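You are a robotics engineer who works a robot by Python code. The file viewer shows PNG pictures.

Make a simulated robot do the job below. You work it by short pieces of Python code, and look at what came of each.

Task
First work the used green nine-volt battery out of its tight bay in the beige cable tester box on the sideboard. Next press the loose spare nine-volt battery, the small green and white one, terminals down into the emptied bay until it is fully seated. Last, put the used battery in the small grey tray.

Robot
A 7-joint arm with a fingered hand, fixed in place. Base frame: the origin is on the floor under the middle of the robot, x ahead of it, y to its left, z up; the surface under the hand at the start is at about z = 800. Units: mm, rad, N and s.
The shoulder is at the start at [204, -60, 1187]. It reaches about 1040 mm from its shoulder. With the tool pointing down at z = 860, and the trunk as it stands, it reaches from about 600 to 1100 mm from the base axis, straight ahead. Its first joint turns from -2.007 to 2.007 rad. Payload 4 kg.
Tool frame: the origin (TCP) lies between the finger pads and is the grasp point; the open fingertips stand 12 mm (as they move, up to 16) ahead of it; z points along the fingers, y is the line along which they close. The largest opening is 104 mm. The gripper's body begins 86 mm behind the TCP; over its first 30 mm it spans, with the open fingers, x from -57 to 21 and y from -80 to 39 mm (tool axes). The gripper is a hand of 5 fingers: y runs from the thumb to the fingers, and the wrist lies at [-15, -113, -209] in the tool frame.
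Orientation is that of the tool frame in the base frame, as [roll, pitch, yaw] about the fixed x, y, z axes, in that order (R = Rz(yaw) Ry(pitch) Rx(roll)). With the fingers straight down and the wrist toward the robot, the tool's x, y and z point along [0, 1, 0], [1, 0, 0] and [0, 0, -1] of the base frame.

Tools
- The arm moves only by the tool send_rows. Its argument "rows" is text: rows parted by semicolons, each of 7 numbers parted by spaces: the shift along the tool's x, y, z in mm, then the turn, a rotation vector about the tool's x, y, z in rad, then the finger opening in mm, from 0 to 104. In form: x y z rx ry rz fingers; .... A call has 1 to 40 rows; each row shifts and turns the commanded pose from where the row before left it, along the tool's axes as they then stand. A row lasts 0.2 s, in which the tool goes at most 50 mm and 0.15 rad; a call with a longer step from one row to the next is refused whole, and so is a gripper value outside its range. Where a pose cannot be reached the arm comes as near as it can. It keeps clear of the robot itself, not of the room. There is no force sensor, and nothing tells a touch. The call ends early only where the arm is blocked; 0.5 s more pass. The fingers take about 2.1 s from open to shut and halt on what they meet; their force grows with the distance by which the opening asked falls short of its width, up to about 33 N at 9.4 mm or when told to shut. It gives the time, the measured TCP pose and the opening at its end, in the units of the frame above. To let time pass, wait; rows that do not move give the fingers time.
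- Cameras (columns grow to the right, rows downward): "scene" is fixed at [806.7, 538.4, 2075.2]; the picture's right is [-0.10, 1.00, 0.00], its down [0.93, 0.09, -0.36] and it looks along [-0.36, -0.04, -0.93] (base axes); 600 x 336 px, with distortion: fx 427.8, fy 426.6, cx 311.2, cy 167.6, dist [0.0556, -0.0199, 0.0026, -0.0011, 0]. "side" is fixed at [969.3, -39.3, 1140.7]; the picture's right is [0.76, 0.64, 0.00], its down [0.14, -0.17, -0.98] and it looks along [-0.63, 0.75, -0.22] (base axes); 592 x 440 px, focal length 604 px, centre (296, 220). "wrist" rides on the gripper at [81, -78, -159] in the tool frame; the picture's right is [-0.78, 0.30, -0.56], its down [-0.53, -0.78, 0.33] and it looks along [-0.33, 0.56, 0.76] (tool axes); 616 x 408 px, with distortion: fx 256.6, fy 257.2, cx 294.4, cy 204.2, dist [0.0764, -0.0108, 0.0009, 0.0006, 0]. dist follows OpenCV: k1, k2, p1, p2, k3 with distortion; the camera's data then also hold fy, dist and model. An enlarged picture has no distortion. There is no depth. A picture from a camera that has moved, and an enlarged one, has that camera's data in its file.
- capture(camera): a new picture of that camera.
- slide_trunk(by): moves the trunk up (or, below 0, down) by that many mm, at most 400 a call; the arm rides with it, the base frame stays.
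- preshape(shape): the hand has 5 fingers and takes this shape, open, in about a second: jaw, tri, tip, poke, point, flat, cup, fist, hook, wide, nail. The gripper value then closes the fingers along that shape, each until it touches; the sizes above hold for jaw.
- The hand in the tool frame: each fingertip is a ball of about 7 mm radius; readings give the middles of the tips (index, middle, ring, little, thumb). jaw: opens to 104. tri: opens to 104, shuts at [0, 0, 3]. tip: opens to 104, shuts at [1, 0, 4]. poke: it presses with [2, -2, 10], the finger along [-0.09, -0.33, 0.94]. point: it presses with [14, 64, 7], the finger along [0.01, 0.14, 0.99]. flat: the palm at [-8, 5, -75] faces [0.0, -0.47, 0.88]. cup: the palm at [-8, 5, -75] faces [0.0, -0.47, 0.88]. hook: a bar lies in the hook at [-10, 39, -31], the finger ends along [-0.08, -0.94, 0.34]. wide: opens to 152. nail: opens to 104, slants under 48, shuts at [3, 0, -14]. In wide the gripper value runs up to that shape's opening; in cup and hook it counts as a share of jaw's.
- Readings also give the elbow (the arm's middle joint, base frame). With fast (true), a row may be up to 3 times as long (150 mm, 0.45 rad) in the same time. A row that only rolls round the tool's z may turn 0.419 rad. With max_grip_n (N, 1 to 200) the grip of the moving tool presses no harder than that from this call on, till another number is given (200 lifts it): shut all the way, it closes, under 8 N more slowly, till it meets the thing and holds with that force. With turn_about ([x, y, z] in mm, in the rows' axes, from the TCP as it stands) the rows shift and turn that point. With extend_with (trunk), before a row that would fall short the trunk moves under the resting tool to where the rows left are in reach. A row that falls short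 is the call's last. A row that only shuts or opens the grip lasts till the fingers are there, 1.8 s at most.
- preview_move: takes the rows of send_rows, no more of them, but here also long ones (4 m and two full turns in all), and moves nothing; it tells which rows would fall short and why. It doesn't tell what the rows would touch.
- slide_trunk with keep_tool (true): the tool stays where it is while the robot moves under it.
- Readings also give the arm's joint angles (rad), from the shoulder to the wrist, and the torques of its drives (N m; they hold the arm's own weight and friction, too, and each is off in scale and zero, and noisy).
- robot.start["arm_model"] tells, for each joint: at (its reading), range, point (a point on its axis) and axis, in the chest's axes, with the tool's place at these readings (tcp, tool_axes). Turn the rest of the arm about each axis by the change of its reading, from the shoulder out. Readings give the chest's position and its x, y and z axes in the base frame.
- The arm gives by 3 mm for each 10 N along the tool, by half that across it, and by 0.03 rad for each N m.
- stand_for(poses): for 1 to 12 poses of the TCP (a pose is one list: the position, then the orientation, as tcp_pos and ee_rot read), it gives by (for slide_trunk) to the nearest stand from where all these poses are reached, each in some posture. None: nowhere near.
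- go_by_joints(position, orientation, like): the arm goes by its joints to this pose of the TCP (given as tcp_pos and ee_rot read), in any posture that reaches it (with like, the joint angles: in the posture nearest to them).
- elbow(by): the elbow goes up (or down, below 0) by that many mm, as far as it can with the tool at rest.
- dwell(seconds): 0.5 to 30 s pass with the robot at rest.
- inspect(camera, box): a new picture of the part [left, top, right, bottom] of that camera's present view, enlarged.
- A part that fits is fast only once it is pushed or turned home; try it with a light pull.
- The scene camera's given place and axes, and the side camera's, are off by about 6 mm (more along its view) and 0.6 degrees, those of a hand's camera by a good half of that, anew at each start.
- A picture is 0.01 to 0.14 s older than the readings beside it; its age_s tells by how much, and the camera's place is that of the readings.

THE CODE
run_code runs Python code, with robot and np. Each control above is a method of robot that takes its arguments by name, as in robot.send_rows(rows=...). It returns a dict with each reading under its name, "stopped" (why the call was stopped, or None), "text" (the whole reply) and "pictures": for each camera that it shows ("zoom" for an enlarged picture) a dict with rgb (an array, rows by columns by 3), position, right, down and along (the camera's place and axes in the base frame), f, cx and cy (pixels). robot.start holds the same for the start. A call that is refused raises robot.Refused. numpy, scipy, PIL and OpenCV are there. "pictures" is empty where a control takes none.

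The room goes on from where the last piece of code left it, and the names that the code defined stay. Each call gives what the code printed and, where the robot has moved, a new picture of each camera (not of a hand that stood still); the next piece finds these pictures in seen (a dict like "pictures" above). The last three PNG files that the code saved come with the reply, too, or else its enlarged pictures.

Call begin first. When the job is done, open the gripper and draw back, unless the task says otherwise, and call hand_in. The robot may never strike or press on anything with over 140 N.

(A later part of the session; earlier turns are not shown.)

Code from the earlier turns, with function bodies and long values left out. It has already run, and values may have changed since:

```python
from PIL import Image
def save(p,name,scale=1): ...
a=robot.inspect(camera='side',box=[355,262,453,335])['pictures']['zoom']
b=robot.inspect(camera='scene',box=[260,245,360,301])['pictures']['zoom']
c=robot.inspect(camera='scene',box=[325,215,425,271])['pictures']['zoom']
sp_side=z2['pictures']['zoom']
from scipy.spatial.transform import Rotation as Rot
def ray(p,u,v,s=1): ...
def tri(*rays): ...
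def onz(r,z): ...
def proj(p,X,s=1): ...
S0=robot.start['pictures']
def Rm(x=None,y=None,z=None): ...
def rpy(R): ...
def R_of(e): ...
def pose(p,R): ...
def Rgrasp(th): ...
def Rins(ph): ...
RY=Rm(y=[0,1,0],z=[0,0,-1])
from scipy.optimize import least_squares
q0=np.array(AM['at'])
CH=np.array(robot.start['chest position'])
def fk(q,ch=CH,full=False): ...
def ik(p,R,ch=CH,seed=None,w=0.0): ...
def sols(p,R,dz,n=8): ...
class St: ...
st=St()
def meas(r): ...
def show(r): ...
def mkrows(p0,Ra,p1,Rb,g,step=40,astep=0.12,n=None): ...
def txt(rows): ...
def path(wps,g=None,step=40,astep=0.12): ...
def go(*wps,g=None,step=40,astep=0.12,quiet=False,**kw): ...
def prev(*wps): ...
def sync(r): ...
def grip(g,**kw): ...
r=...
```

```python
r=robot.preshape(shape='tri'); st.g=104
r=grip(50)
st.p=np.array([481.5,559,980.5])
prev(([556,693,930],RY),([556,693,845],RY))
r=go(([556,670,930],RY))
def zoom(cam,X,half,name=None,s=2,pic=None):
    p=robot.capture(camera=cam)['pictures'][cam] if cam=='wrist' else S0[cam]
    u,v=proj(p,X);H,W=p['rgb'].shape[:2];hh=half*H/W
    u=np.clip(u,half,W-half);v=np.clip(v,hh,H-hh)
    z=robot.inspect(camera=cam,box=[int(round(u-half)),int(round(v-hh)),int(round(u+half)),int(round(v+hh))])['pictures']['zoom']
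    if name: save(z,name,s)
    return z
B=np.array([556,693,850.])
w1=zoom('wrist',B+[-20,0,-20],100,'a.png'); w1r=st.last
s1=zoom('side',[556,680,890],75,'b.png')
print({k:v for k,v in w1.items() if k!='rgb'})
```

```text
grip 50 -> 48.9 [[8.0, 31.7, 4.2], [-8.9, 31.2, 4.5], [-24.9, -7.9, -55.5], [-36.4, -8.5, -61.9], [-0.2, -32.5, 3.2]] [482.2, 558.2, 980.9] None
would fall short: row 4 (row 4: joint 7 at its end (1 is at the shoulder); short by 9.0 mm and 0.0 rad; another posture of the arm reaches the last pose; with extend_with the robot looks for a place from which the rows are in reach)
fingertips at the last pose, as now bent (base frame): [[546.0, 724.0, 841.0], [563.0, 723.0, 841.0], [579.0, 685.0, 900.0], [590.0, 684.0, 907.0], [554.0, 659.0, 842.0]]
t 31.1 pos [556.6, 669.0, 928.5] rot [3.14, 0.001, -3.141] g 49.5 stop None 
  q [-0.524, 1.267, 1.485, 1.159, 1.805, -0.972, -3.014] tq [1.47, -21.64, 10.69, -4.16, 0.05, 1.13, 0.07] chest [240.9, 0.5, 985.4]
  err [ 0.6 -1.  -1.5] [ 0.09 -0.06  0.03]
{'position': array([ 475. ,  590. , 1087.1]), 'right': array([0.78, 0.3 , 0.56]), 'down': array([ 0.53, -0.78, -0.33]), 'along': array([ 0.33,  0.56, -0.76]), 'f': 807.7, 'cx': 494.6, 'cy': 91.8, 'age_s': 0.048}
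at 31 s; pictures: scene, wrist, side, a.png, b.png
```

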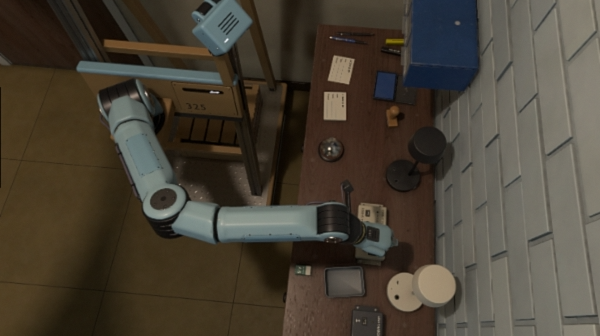

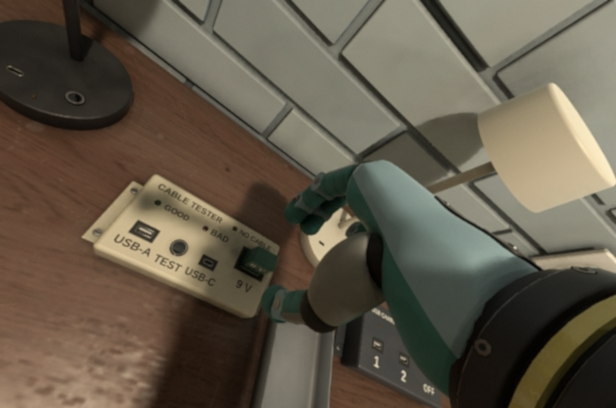

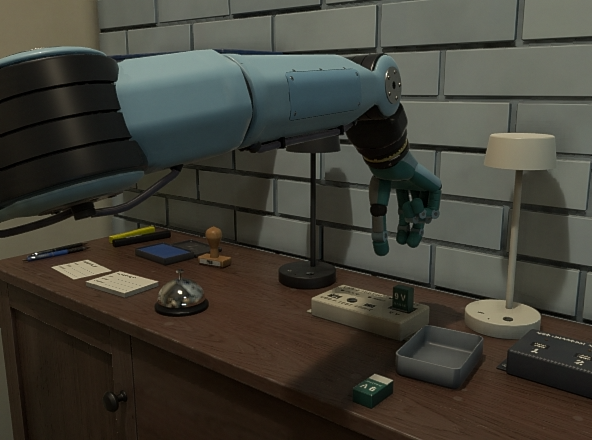

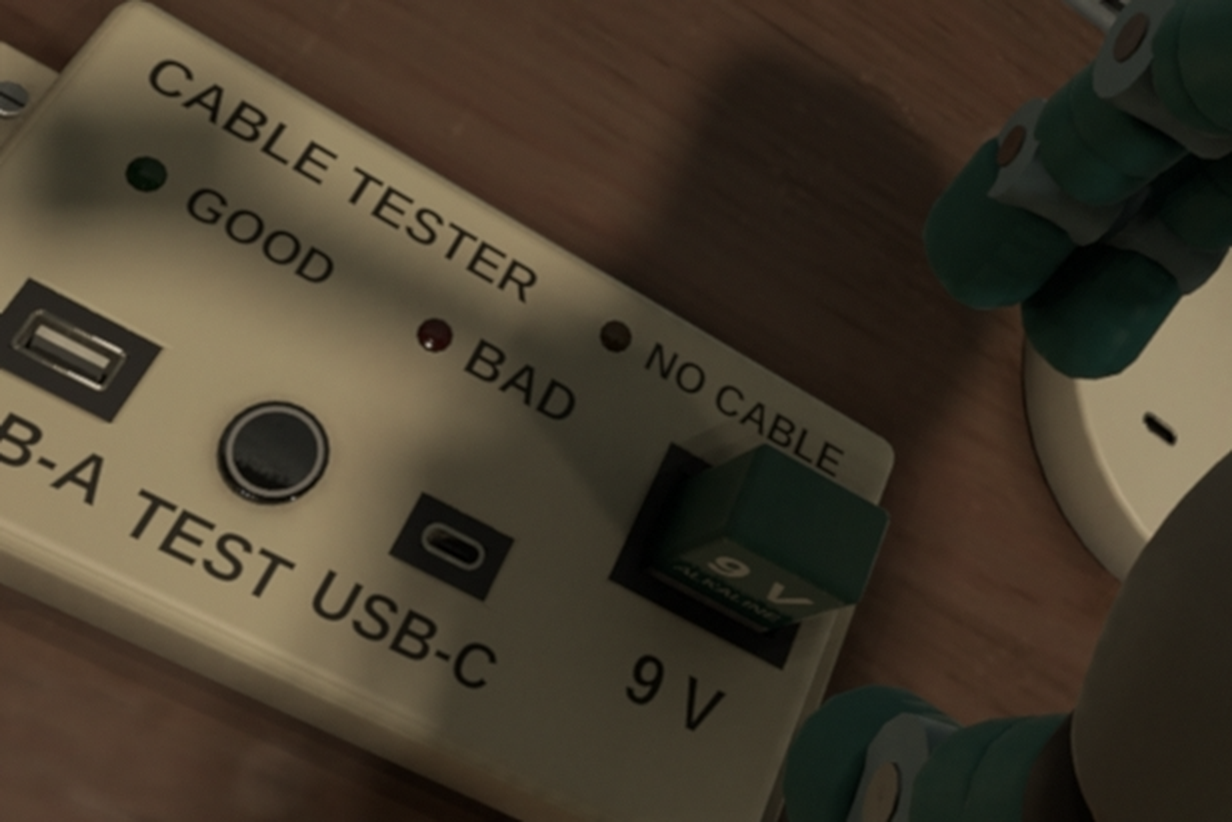

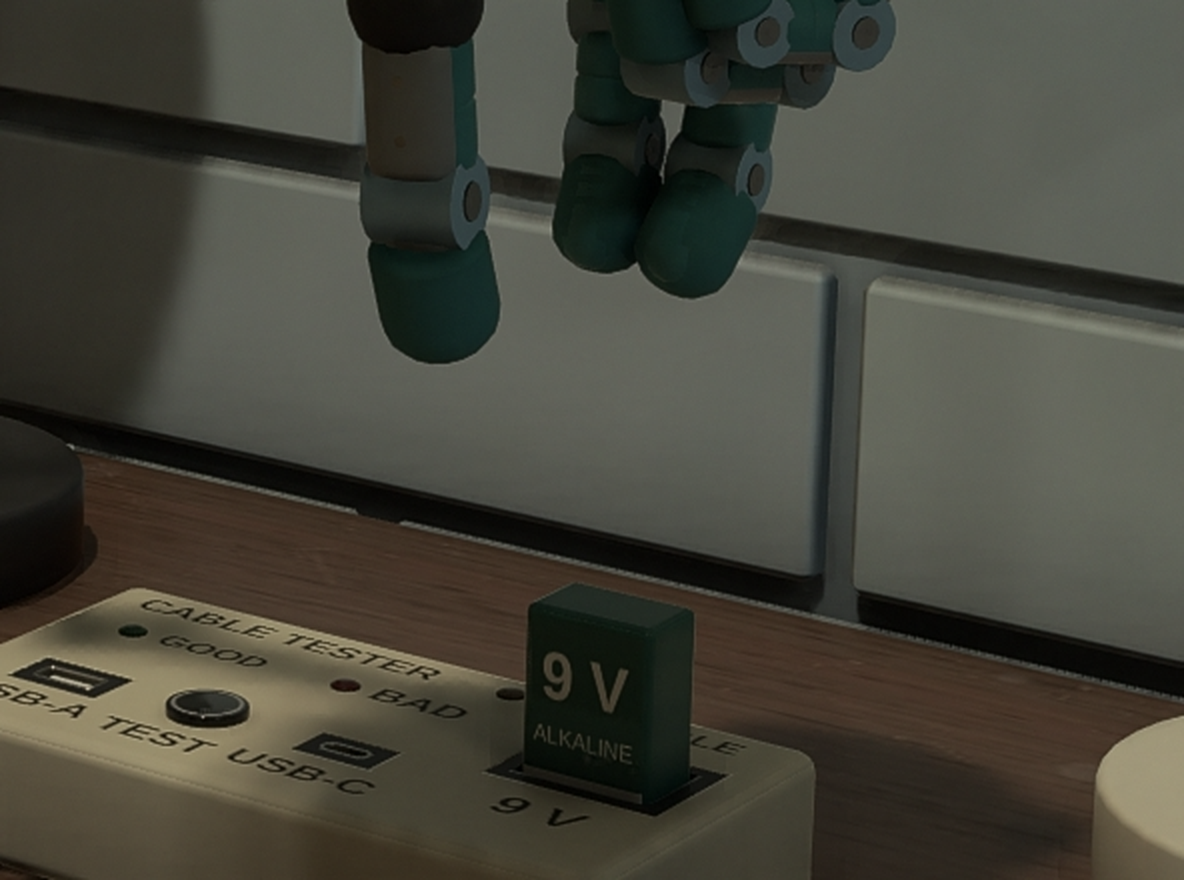

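```python
r=go(([520,600,960],RY))
w2=zoom('wrist',[510,690,822],100,'a.png'); w2r=st.last
r=go(([520,420,1020],RY))
def simj(p,R,seed,w=0.3):
    ch=np.array(st.last['chest position']);qa=np.array(st.last['joint angles'])
    q,e=ik(np.array(p,float),R,ch,seed,w=w);print('goal',q,e)
    for k in np.linspace(0,1,9):
        P,RR,pts=fk(qa+(q-qa)*k,ch,True);print('  tcp',P,'cam',P+RR@[81,-78,-159],'elb',pts[3])
    return q
qq=simj([520,420,1020],RY,[-0.7,0.7,0.5,1.9,0,0.3,-0.6])
```

```text
t 32.2 pos [517.8, 601.0, 959.2] rot [3.138, 0.003, -3.141] g 49.5 stop None 
  q [-0.356, 1.159, 1.524, 1.482, 1.792, -0.939, -2.822] tq [2.21, -19.15, 11.59, -5.92, 0.13, 0.9, 0.05] chest [240.9, 0.4, 985.4]
  err [-2.2  1.  -0.8] [ 0.21 -0.17  0.03]
t 33.8 pos [517.3, 417.5, 1019.8] rot [3.137, 0.001, -3.141] g 49.5 stop None 
  q [0.12, 1.059, 1.801, 1.923, 1.908, -0.97, -2.779] tq [2.26, -13.81, 11.13, -7.99, 0.09, 0.87, 0.06] chest [242.4, -0.3, 985.6]
  err [-2.7 -2.5 -0.2] [ 0.26 -0.06  0.03]
goal [-0.16  0.31  0.89  1.91  0.24  0.5  -0.79] 0.012001679448543304
  tcp [ 516.98  417.41 1021.44] cam [ 435.6   338.19 1179.64] elb [ 609.22  -66.6  1201.65]
  tcp [ 539.21  462.71 1023.9 ] cam [ 435.95  375.93 1164.36] elb [ 590.08  -51.32 1231.19]
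  tcp [ 551.12  498.92 1034.24] cam [ 436.26  399.63 1156.2 ] elb [ 568.01  -37.78 1259.01]
  tcp [ 550.27  524.29 1046.03] cam [ 434.41  409.92 1152.9 ] elb [ 543.25  -26.28 1284.98]
  tcp [ 539.01  536.45 1052.77] cam [ 431.23  408.39 1152.33] elb [ 516.03  -17.05 1308.97]
  tcp [ 523.56  532.96 1050.73] cam [ 428.96  397.59 1153.94] elb [ 486.62  -10.3  1330.84]
  tcp [ 511.7   512.21 1040.71] cam [ 429.36  380.82 1158.53] elb [ 455.3    -6.21 1350.44]
  tcp [ 509.7   474.06 1027.88] cam [ 432.86  361.46 1166.96] elb [ 422.35   -4.94 1367.63]
  tcp [ 520.    420.   1020.01] cam [ 439.    342.   1179.01] elb [ 388.09   -6.6  1382.24]
at 34 s; pictures: scene, wrist, side, a.png
```

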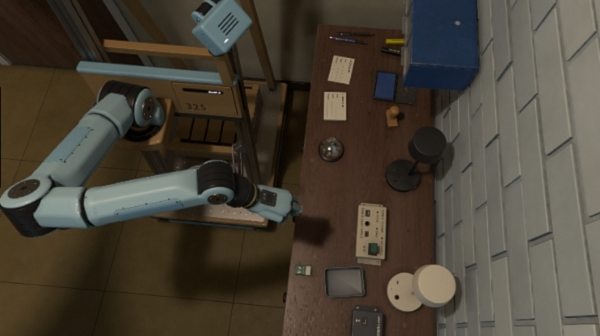

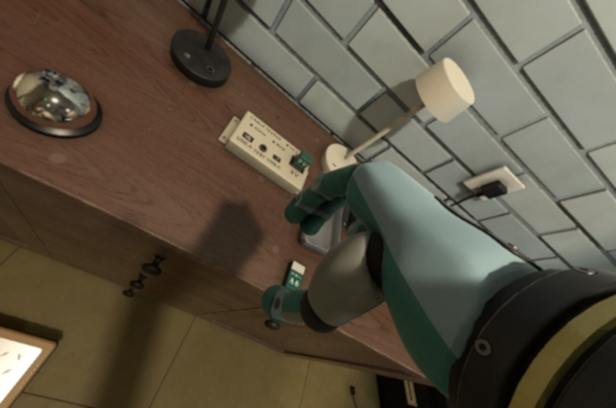

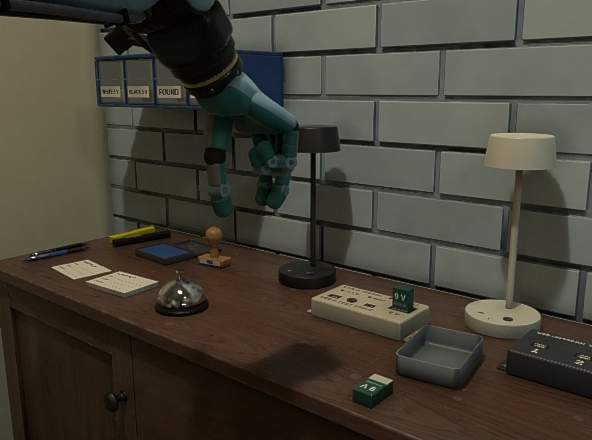

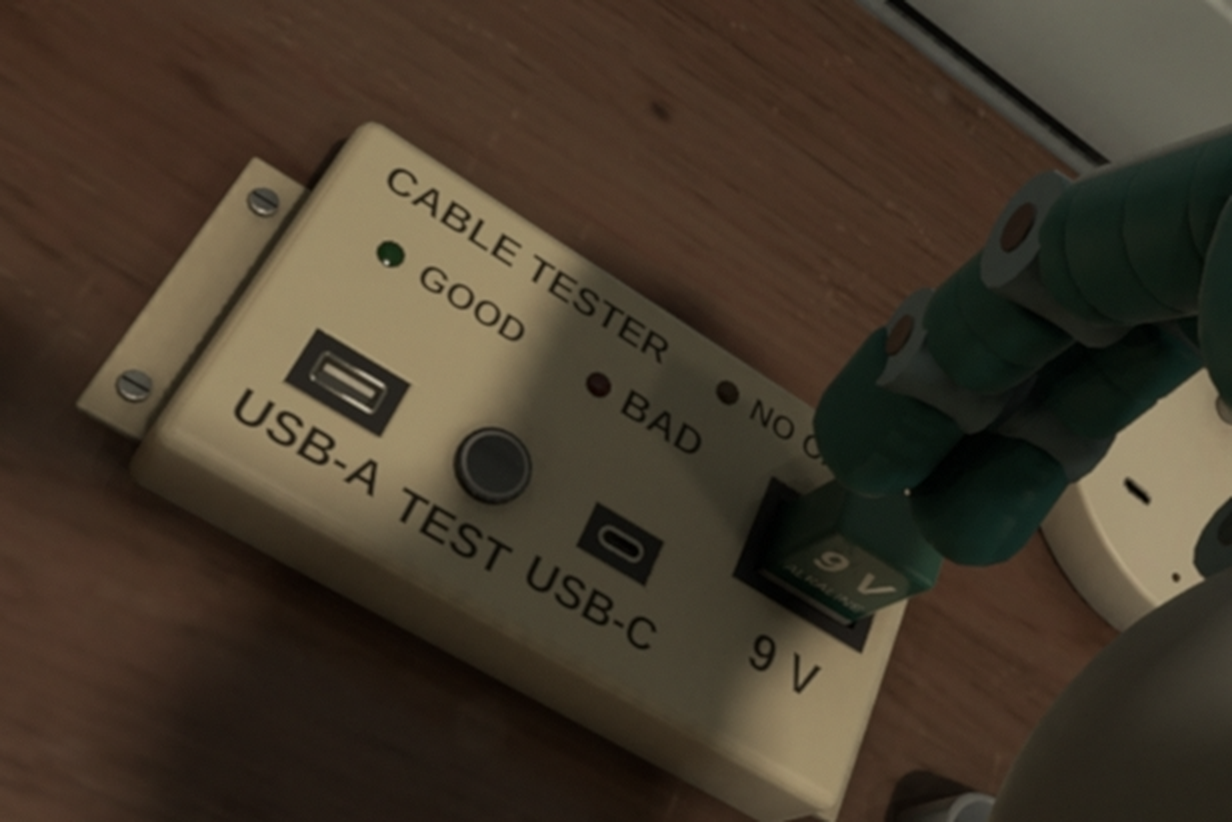

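```python
def gj(p,R,like):
    r=robot.go_by_joints(position=[float(v) for v in p],orientation=[float(v) for v in rpy(R)],like=[float(v) for v in like])
    st.p,st.R=np.array(p,float),R; show(r); return r
def settle(n=4):
    r=robot.send_rows(rows=txt([[0,0,0,0,0,0,st.g]]*n)); st.last=r
    P,RR=meas(r); print('settled',P,'err',P-st.p,np.degrees(Rot.from_matrix(RR@st.R.T).as_rotvec()),'g',r['gripper_width']); return r
qq=simj([520,460,1000],RY,[-0.4,0.6,0.8,1.8,-0.3,0.4,-0.3])
r=gj([520,460,1000],RY,qq)
settle()
prev(([556,670,930],RY),([556,693,890],RY),([556,693,840],RY))
```

```text
goal [-0.17  0.48  1.03  1.84 -0.19  0.47 -0.41] 0.0003448226210345667
  tcp [ 516.98  417.41 1021.44] cam [ 435.6   338.19 1179.64] elb [ 609.22  -66.6  1201.65]
  tcp [ 545.81  469.29 1031.82] cam [ 440.48  379.93 1169.1 ] elb [ 594.8   -51.47 1224.36]
  tcp [ 558.57  512.07 1051.44] cam [ 442.27  406.7  1166.76] elb [ 578.41  -37.7  1246.09]
  tcp [ 552.69  543.36 1070.24] cam [ 438.66  419.09 1167.61] elb [ 560.2   -25.46 1266.77]
  tcp [ 532.68  560.31 1078.43] cam [ 432.03  419.46 1167.64] elb [ 540.31  -14.9  1286.37]
  tcp [ 508.82  560.48 1070.78] cam [ 426.58  411.7  1165.78] elb [ 518.89   -6.17 1304.83]
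  tcp [ 493.32  542.81 1049.03] cam [ 425.33  400.44 1163.2 ] elb [ 496.09    0.6  1322.09]
  tcp [ 495.79  508.32 1021.48] cam [ 429.32  389.82 1161.  ] elb [ 472.1     5.3  1338.09]
  tcp [ 520.  460. 1000.] cam [ 439.  382. 1159.] elb [ 447.08    7.84 1352.75]
t 37.4 pos [521.1, 459.8, 999.8] rot [3.14, -0.003, 3.14] g 49.5 stop None 
  q [-0.164, 0.476, 1.023, 1.843, -0.169, 0.463, -0.429] tq [1.85, -12.24, 5.41, -12.42, 0.27, -0.64, 0.19] chest [240.4, 0.1, 987.5]
settled [ 521.  460. 1000.] err [1. 0. 0.] [-0.03  0.06  0.03] g 49.5
every row is in reach
fingertips at the last pose, as now bent (base frame): [[547.0, 725.0, 836.0], [565.0, 725.0, 836.0], [581.0, 686.0, 895.0], [592.0, 685.0, 902.0], [556.0, 660.0, 837.0]]
at 38 s; pictures: scene, wrist, side
```

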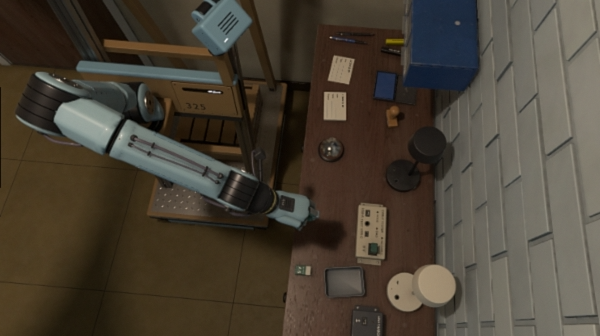

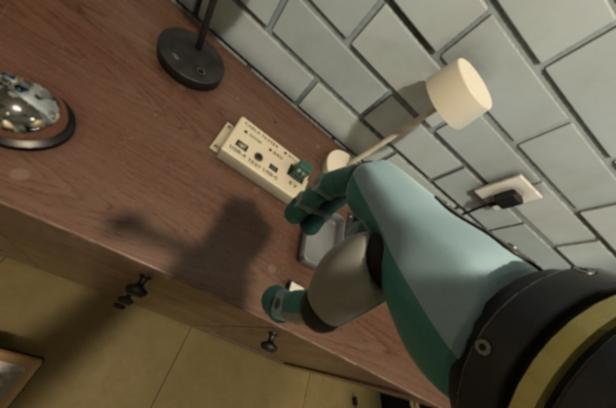

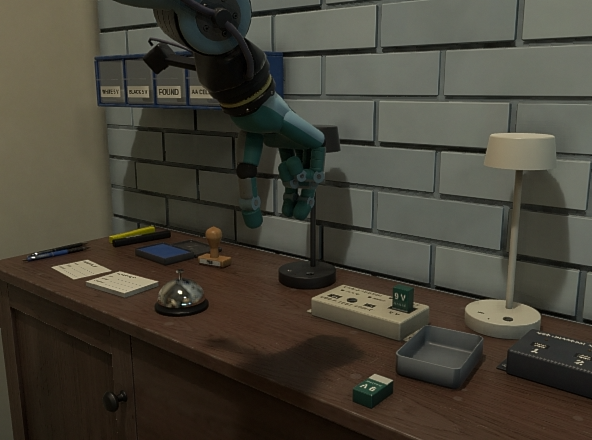

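```python
def Rz(a): return Rot.from_euler('z',a,degrees=True).as_matrix()
def Rx(a): return Rot.from_euler('x',a,degrees=True).as_matrix()
def Ry(a): return Rot.from_euler('y',a,degrees=True).as_matrix()
prev(([600,620,930],Rz(40)@RY),([540,600,960],RY),([540,630,920],Rins(30)))
r=go(([600,620,930],Rz(40)@RY)); w3r=settle()
w3=zoom('wrist',[510,690,822],100,'a.png')
r=go(([540,600,960],RY),([540,630,920],Rins(30))); w4r=settle()
w4=zoom('wrist',[510,690,822],100,'b.png')
```

```text
every row is in reach
fingertips at the last pose, as now bent (base frame): [[572.0, 640.0, 921.0], [572.0, 624.0, 912.0], [533.0, 581.0, 955.0], [532.0, 568.0, 956.0], [507.0, 632.0, 918.0]]
t 40.1 pos [598.5, 619.4, 931.8] rot [3.138, -0.006, -2.443] g 49.5 stop None 
  q [-0.586, 1.157, 1.065, 0.841, -0.356, 1.175, -1.108] tq [1.94, -22.72, 7.7, -8.53, 0.73, -0.32, 0.06] chest [240.6, 0.5, 987.5]
  err [-1.5 -0.6  1.8] [-0.06  0.4   0.03]
settled [599.7 620.3 931.4] err [-0.3  0.3  1.4] [-0.15  0.32 -0.09] g 49.5
t 46.2 pos [539.1, 630.3, 920.0] rot [-3.138, -0.521, 1.569] g 49.5 stop None 
  q [-1.4, 0.651, -0.208, 1.62, -1.028, 0.414, 2.321] tq [2.13, -18.75, -0.73, -12.28, -0.06, 0.04, 0.02] chest [240.3, 0.6, 987.4]
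  err [-0.9  0.3  0. ] [-0.15  0.18 -0.  ]
settled [539.  630.4 920. ] err [-1.   0.4  0. ] [-0.15  0.18 -0.  ] g 49.5
at 47 s; pictures: scene, wrist, side, a.png, b.png
```

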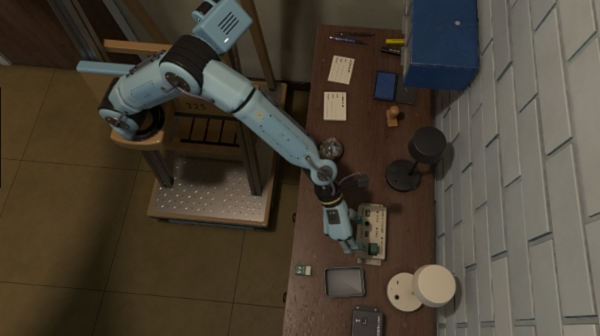

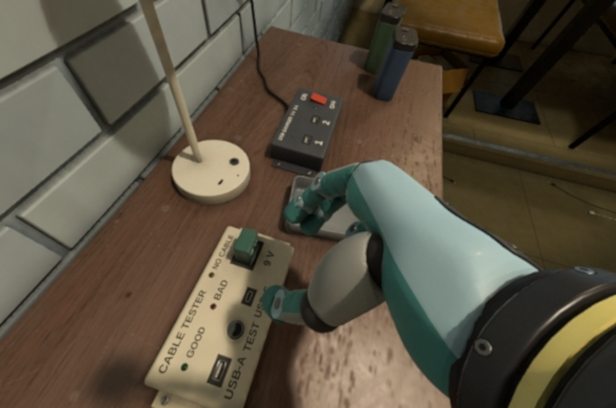

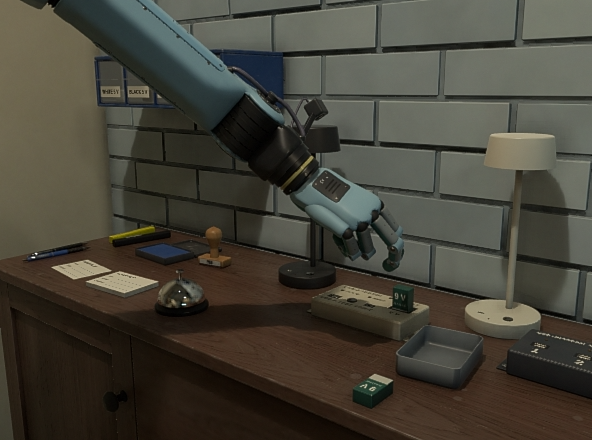

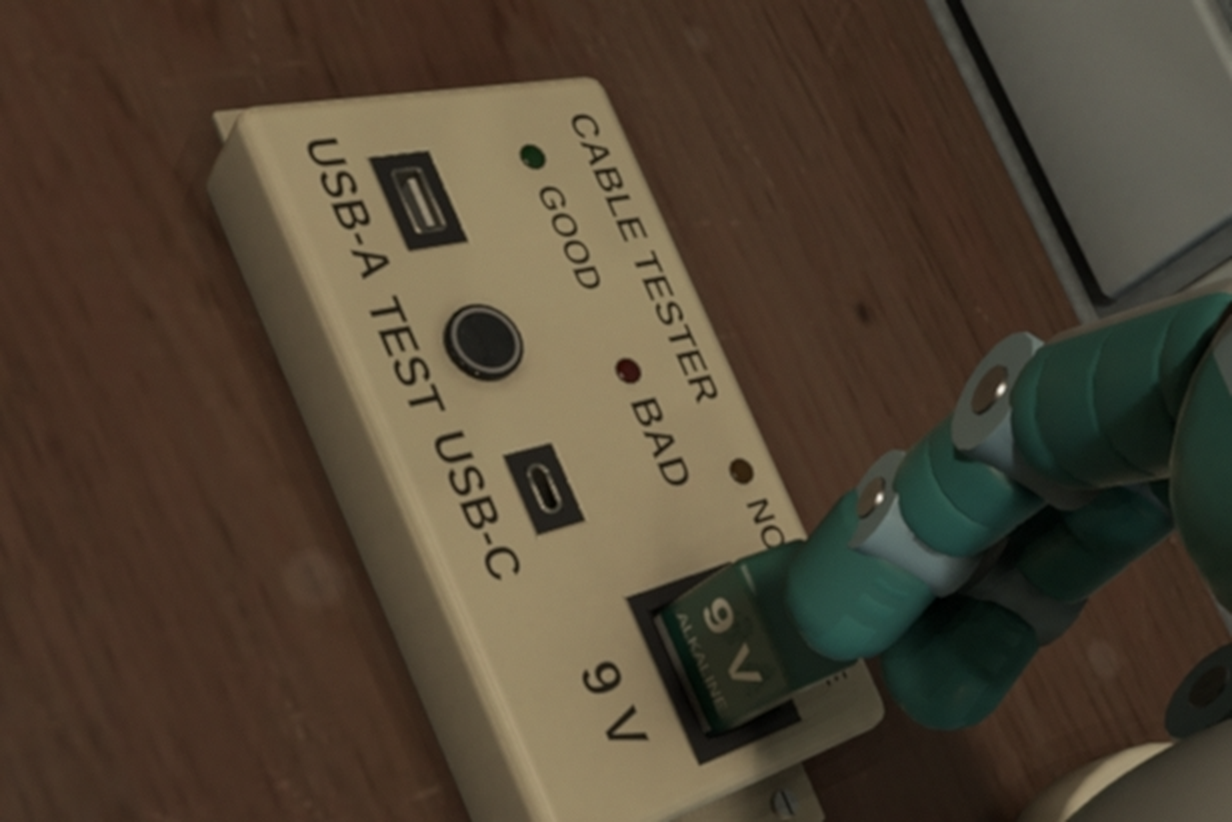

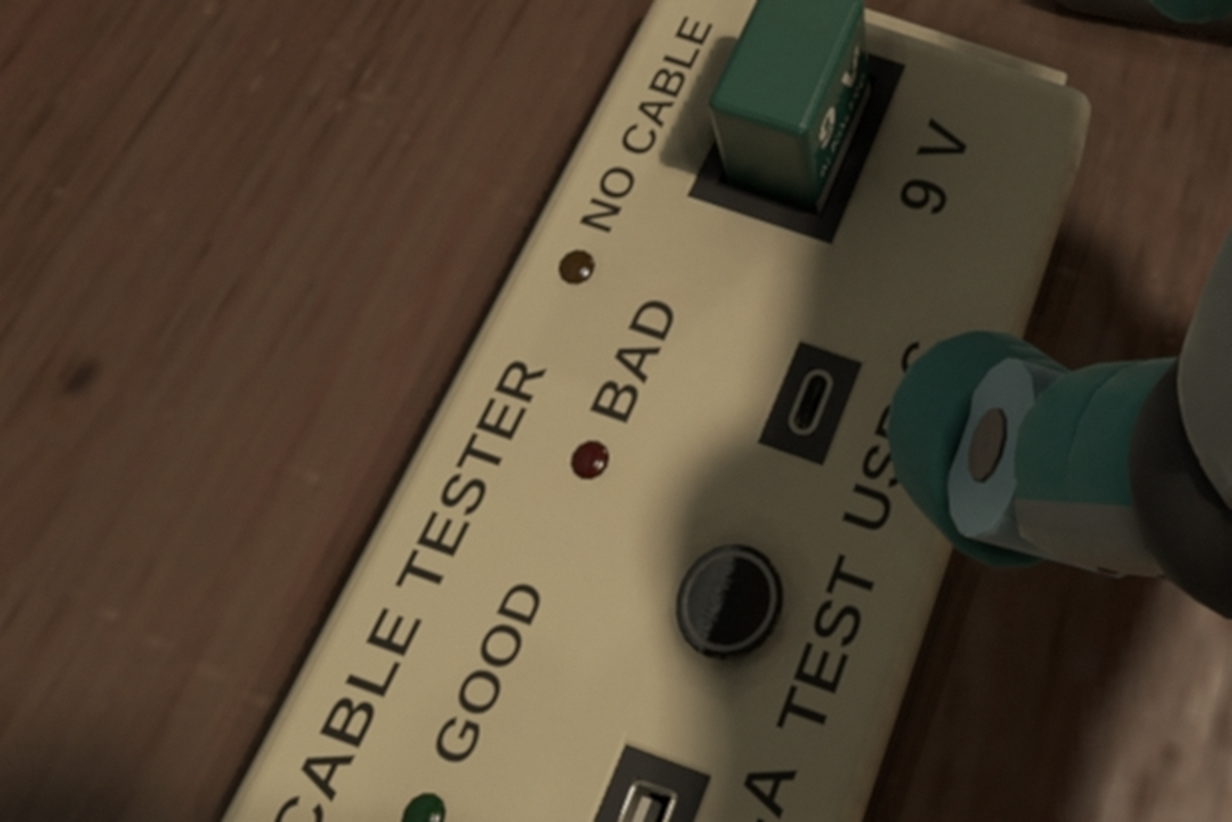

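```python
OBS=[] # (kind, pic, scale, {name:(u,v)})
OBS.append(('wrist',w1,2,dict(fFL=(609,578),fFR=(783,668),fBL=(671,442),red=(434,335),green=(146,174),amber=(615,336),cFL=(389,553),cFR=(485,601),cBR=(515,538),cBL=(423,492),aBL=(30,278),aBR=(163,348),aFR=(110,423))))
OBS.append(('wrist',w2,2,dict(fFL=(733,575),fFR=(862,652),fBL=(773,477),red=(598,384),green=(390,254),amber=(727,392),cFL=(577,545),cFR=(646,585),cBR=(664,541),cBL=(598,502),aBL=(317,328),aBR=(411,383),aFR=(380,437),aFL=(284,380))))
OBS.append(('wrist',w3,2,dict(fFL=(626,598),fFR=(701,764),fBR=(801,719),red=(627,370),green=(532,156),amber=(741,470),cFL=(504,454),cFR=(537,535),cBR=(585,521),cBL=(551,443),aBL=(429,151),aBR=(467,241),aFR=(409,251),aFL=(369,157))))
OBS.append(('wrist',w4,2,dict(fFL=(832,243),fFR=(904,65),fBL=(688,196),red=(590,460),amber=(576,267),cFL=(823,465),cFR=(862,362),cBR=(801,342),cBL=(758,443),aBR=(626,744),aFR=(711,775))))
OBS.append(('side',a,2,dict(fFL=(391,557),fFR=(655,626),fBR=(764,564),red=(178,424),amber=(430,437),cFL=(96,522),cFR=(215,553),cBR=(262,528),cBL=(145,498))))
OBS.append(('side',s1,2,dict(fFL=(485,771),fFR=(654,815),fBR=(728,776),red=(345,686),green=(132,631),aBL=(50,658),aBR=(131,680),aFR=(94,698),aFL=(12,675))))
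OBS.append(('scene',c,2,dict(fFL=(524,330),fFR=(516,474),fBR=(625,485),red=(622,161),amber=(682,275),cFL=(482,192),cFR=(477,259),cBR=(521,263),cBL=(526,196),aFR=(486,19),aBR=(539,23))))
names=sorted({k for o in OBS for k in o[3]})
def corr(p,x):
    C=np.array([p['right'],p['down'],p['along']],float).T
    U,_,Vt=np.linalg.svd(C);C=U@Vt
    C2=C@Rot.from_rotvec(x[3:6]).as_matrix()
    q=dict(p);q['position']=np.array(p['position'])+C@x[:3];q['right'],q['down'],q['along']=C2.T
    return q
def bundle(OBS,names,X0):
    nw=len(OBS)
    def unpack(x): return dict(wrist=x[:6],side=x[6:12],scene=x[12:18]),x[18:18+6*nw].reshape(-1,6),x[18+6*nw:].reshape(-1,3)
    def f(x):
        cal,per,X=unpack(x);res=[]
        for i,(k,p,s,ob) in enumerate(OBS):
            q=corr(p,cal[k]+(per[i] if k=='wrist' else 0))
            for n,uv in ob.items(): res+=list((proj(q,X[names.index(n)],s)-uv)/1.5)
        res+=list(cal['wrist']/np.r_[[2.5]*3,[.005]*3])+list(cal['side']/np.r_[4,4,8,[.008]*3])+list(cal['scene']/np.r_[4,4,8,[.008]*3])
        res+=list((per/np.r_[[.4]*3,[.0015]*3]).ravel())
        return np.array(res)
    r=least_squares(f,np.r_[np.zeros(18+6*nw),X0.ravel()],x_scale='jac')
    cov=np.linalg.inv(r.jac.T@r.jac)
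    return unpack(r.x),r,unpack(np.sqrt(np.diag(cov)))
X0=np.array([tri(*[ray(p,*ob[n],s) for k,p,s,ob in OBS if n in ob])[0] for n in names])
(CAL,per,X),res,sg=bundle(OBS,names,X0)
print(res.cost,len(res.fun))
for k in CAL: print(k,CAL[k][:3],np.degrees(CAL[k][3:]),sg[0][k][:3])
print(per[:4,:3],np.degrees(per[:4,3:]))
PTS=dict(zip(names,X))
for n,x,s in zip(names,X,sg[2]): print(n,x,s)
```

```text
18.645576966712795 222
wrist [-1.58 -1.42 -1.58] [-0.05 -0.14  0.1 ] [1.16 1.13 1.87]
side [ 0.5  -0.16 -2.7 ] [-0.1   0.19 -0.03] [2.9  3.25 3.93]
scene [-0.87  0.7   2.68] [-0.25 -0.46 -0.13] [3.71 3.72 5.54]
[[ 0.08 -0.32 -0.35]
 [ 0.14  0.02  0.19]
 [-0.27  0.2   0.1 ]
 [ 0.    0.06  0.01]] [[ 0.06 -0.    0.  ]
 [ 0.    0.04  0.01]
 [-0.06 -0.05  0.02]
 [-0.01 -0.   -0.02]]
aBL [448.22 669.46 825.18] [0.69 0.8  2.25]
aBR [468.63 669.29 825.6 ] [0.63 0.74 2.21]
aFL [448.26 656.57 825.26] [0.7  0.81 2.24]
aFR [468.78 656.18 825.57] [0.63 0.72 2.2 ]
amber [529.09 707.95 826.22] [0.57 0.78 2.19]
cBL [513.06 668.39 825.7 ] [0.55 0.69 2.15]
cBR [529.78 668.41 825.9 ] [0.55 0.67 2.13]
cFL [513.09 657.56 825.81] [0.55 0.67 2.13]
cFR [529.99 657.58 825.96] [0.54 0.65 2.12]
fBL [546.87 696.3  825.26] [0.74 0.94 2.66]
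fBR [581.91 696.51 826.05] [0.6  0.79 2.16]
fFL [546.84 669.9  826.09] [0.55 0.67 2.12]
fFR [582.   670.21 826.3 ] [0.58 0.66 2.11]
green [452.24 691.67 825.73] [0.69 0.86 2.28]
red [502.2  691.89 826.02] [0.58 0.75 2.19]
at 47 s; pictures: none, as the robot has not moved
```

```python
BAY=np.array([564.4,683.2,826.])
def C(p,k): return corr(p,CAL[k])
for n,pa,pc in [('top FL',(458,300),(557,328)),('FR',(645,343),(552,436)),('BR',(714,310),(625,441)),('BL',(532,265),(630,333))]:
    print(n,tri(ray(C(a,'side'),*pa,2),ray(C(c,'scene'),*pc,2)))
for n,pa,pb in [('sp NL',(136,226),(431,238)),('NR',(248,265),(420,342)),('FR',(375,178),(603,360)),('FL',(265,140),(612,255))]:
    print(n,tri(ray(C(sp_side,'side'),*pa),ray(C(b,'scene'),*pb,2)))
r=go(([540,600,950],RY),([564.4,683.2,920],RY))
r=go(([564.4,683.2,880],RY),step=15); r=settle()
from PIL import ImageDraw
def tips(r): P,R=meas(r); return np.array([P+R@np.array(t) for t in r['fingertips']])
def view(cam,X,half,name,marks=None,s=2,lines=None,gain=1.0):
    p=robot.capture(camera=cam)['pictures'][cam] if cam=='wrist' else S0[cam]
    u,v=proj(C(p,cam),X);H,W=p['rgb'].shape[:2];hh=half*H/W
    u=np.clip(u,half,W-half);v=np.clip(v,hh,H-hh)
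    z=robot.inspect(camera=cam,box=[int(round(u-half)),int(round(v-hh)),int(round(u+half)),int(round(v+hh))])['pictures']['zoom']
    z=C(z,cam); draw(z,name,marks,s,lines,gain); return z
def draw(z,name,marks=None,s=2,lines=None,gain=1.0):
    rgb=z['rgb']
    if gain!=1: rgb=(255*np.clip(rgb/255.*gain,0,1)**0.8).astype(np.uint8)
    im=Image.fromarray(rgb);im=im.resize((im.width*s,im.height*s),Image.LANCZOS);D=ImageDraw.Draw(im)
    for m in (marks if marks is not None else []):
        u,v=proj(z,m,s);D.ellipse([u-3,v-3,u+3,v+3],outline=(255,0,0))
    for l in (lines or []):
        D.line([tuple(proj(z,m,s)) for m in l],fill=(255,255,0),width=1)
    im.save(name)
print(tips(r))
_=view('side',BAY+[0,0,35],55,'a.png',tips(r),gain=1.5)
_=view('wrist',BAY+[0,0,35],70,'b.png',tips(r),gain=1.5)
```

```text
top FL (array([551.99, 674.38, 858.16]), [0.02, 0.02])
FR (array([577.55, 674.33, 858.56]), [0.5, 0.5])
BR (array([576.83, 691.76, 857.79]), [0.48, 0.48])
BL (array([551.48, 691.95, 857.84]), [0.13, 0.13])
sp NL (array([629.37, 465.73, 812.8 ]), [0.57, 0.57])
NR (array([654.15, 465.98, 813.48]), [0.64, 0.64])
FR (array([654.03, 510.34, 813.13]), [0.37, 0.37])
FL (array([629.18, 509.95, 813.09]), [0.29, 0.29])
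t 51.0 pos [564.7, 681.4, 919.2] rot [-3.139, -0.004, 3.14] g 49.5 stop None 
  q [-0.625, 1.096, 1.079, 1.08, -0.881, 0.773, -0.056] tq [1.47, -22.55, 8.86, -8.34, 0.17, -0.98, 0.11] chest [241.9, 0.7, 987.2]
  err [ 0.3 -1.8 -0.8] [-0.15  0.23 -0.09]
t 52.3 pos [565.2, 682.8, 879.8] rot [-3.141, -0.002, 3.14] g 49.5 stop None 
  q [-0.628, 1.127, 1.04, 1.112, -0.897, 0.705, -0.042] tq [1.94, -22.29, 8.54, -8.41, 0.19, -1.07, 0.13] chest [241.9, 0.8, 987.2]
  err [ 0.8 -0.4 -0.2] [-0.03  0.11 -0.09]
settled [565.4 682.5 879.5] err [ 1.  -0.7 -0.5] [-0.03  0.11 -0.09] g 49.5
[[556.64 714.71 875.  ]
 [574.14 714.98 875.56]
 [590.4  674.59 934.95]
 [601.91 673.98 941.33]
 [565.54 650.   876.32]]
at 53 s; pictures: scene, wrist, side, a.png, b.png
```

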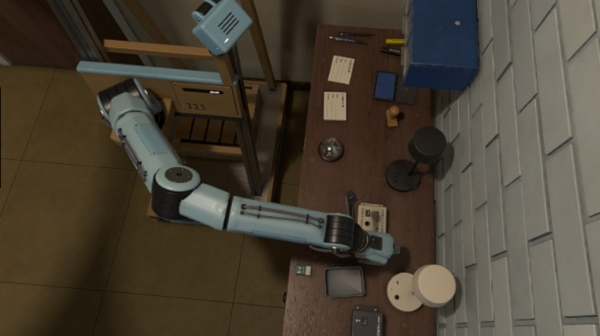

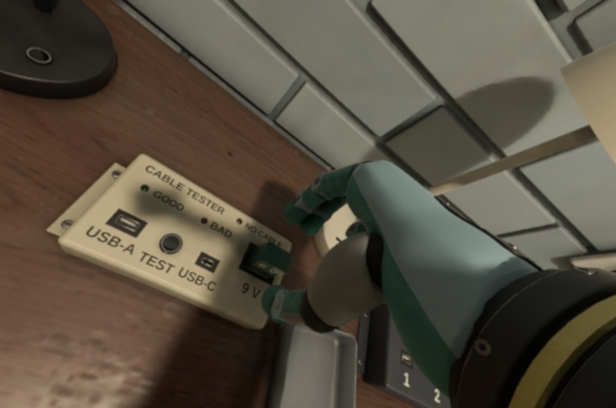

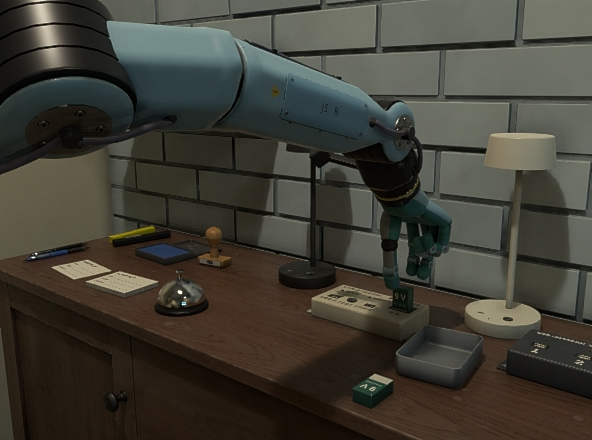

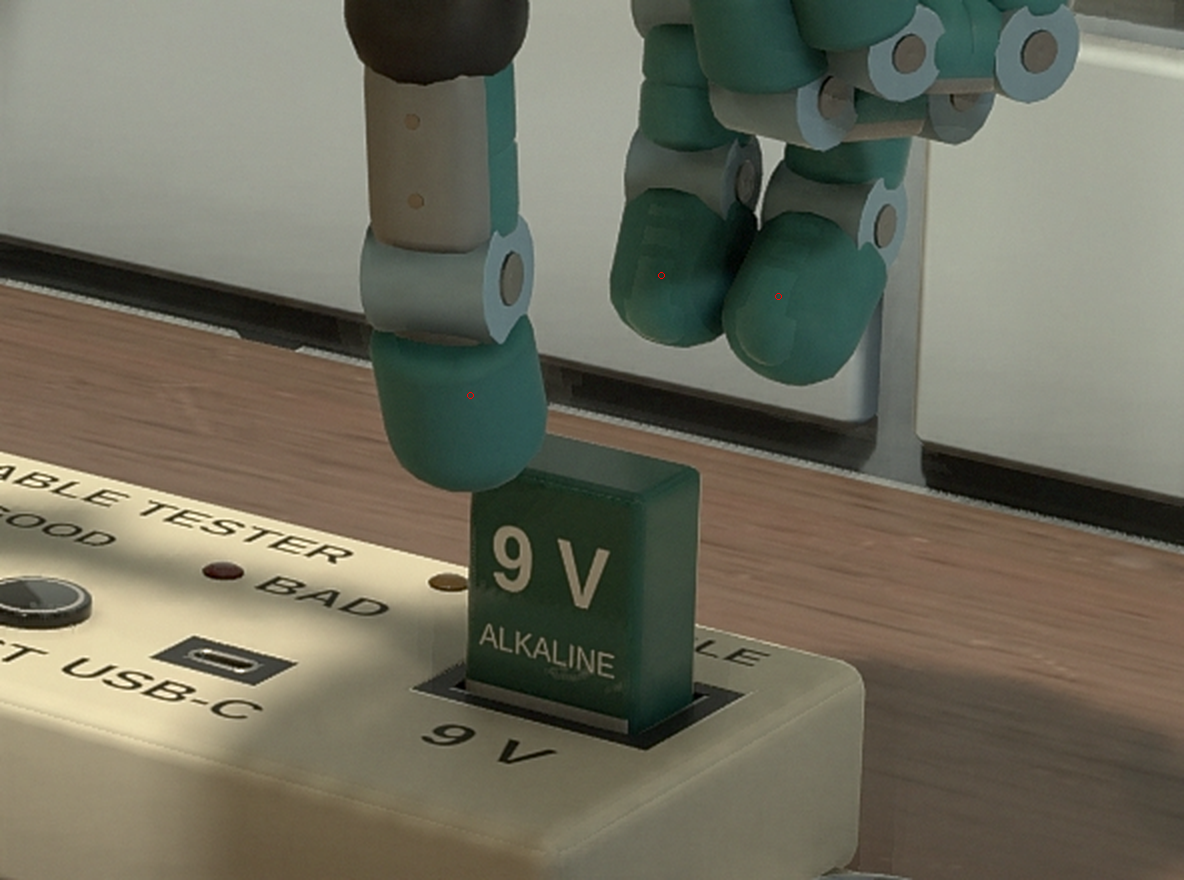

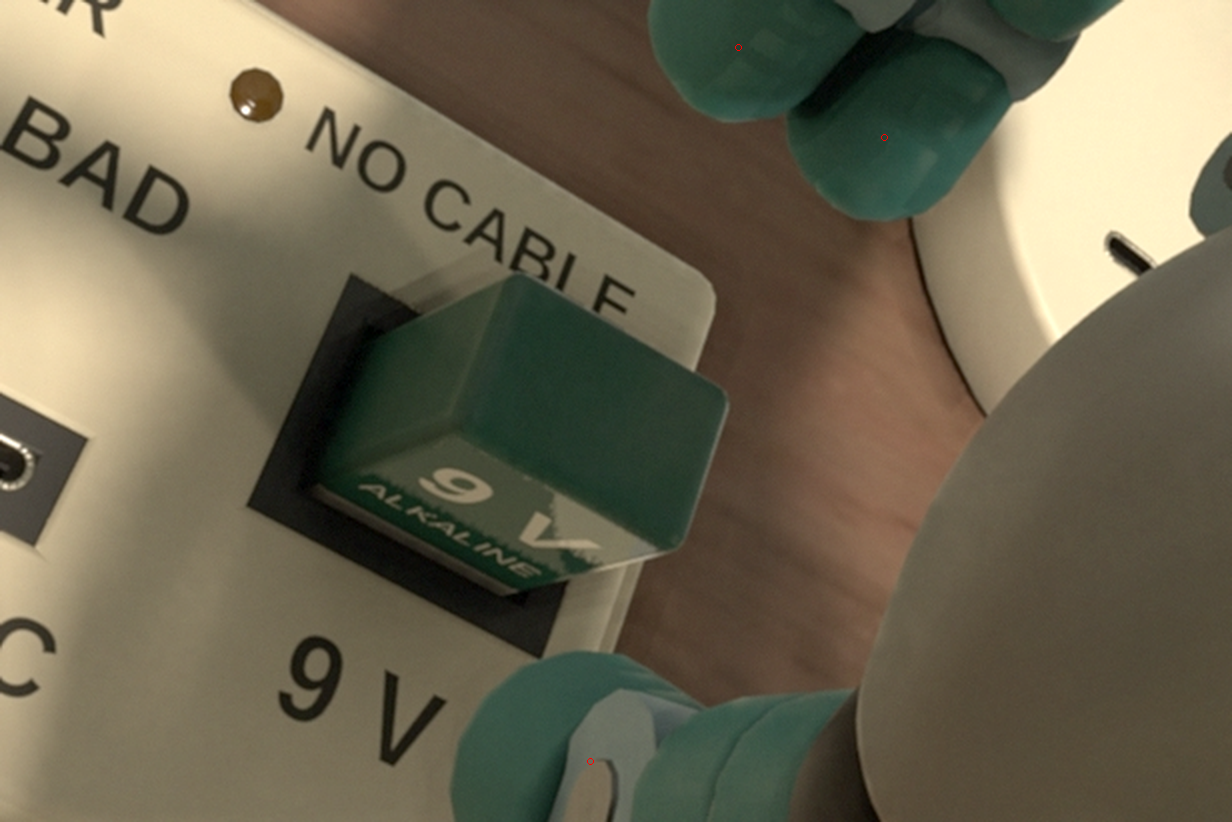

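```python
ref_side=view('side',BAY+[0,0,15],49,'c.png')
r=go(([563.7,683.7,846],RY),step=8); r=settle()
print(tips(r))
r=grip(24); 
r=grip(0); r=settle(); show(r)
print(tips(r))
_=view('side',BAY+[0,0,15],49,'a.png',tips(r),gain=1.5)
_=view('wrist',BAY+[0,0,15],70,'b.png',tips(r),gain=1.5)
```

```text
t 54.8 pos [564.9, 684.2, 845.8] rot [-3.141, -0.002, 3.14] g 49.5 stop None 
  q [-0.628, 1.166, 1.025, 1.133, -0.941, 0.656, -0.016] tq [1.89, -23.08, 8.65, -8.22, 0.15, -1.02, 0.12] chest [242.0, 0.8, 986.7]
  err [ 1.2  0.5 -0.2] [-0.03  0.11 -0.09]
settled [565.  684.  845.9] err [ 1.3  0.3 -0.1] [-0.03  0.11 -0.09] g 49.5
[[556.24 716.21 841.4 ]
 [573.74 716.48 841.96]
 [590.   676.09 901.35]
 [601.51 675.48 907.73]
 [565.14 651.5  842.72]]
grip 24 -> 23.6 [[9.1, 20.1, 4.2], [-9.6, 19.0, 4.2], [-24.9, -7.9, -55.5], [-36.9, -8.0, -62.1], [0.2, -20.2, 3.1]] [565.0, 684.0, 845.9] None
grip 0 -> 9.4 [[9.0, 11.3, 4.2], [-7.9, 12.2, 3.1], [-25.4, -7.7, -62.1], [-36.3, -8.0, -66.2], [-0.2, -14.1, 1.9]] [564.9, 684.0, 845.7] None
settled [565.1 684.  845.7] err [ 1.4  0.3 -0.3] [ 0.09  0.06 -0.09] g 9.3
t 59.9 pos [565.1, 684.0, 845.7] rot [3.14, -0.001, 3.14] g 9.3 stop None 
  q [-0.628, 1.164, 1.023, 1.134, -0.941, 0.654, -0.012] tq [1.71, -22.7, 9.24, -8.71, 0.21, -0.98, 0.05] chest [242.0, 0.8, 986.7]
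[[555.41 695.32 841.33]
 [573.02 696.19 842.61]
 [589.96 679.26 910.97]
 [602.06 678.03 915.35]
 [565.28 669.9  843.78]]
at 60 s; pictures: scene, wrist, side, c.png, a.png, b.png
```

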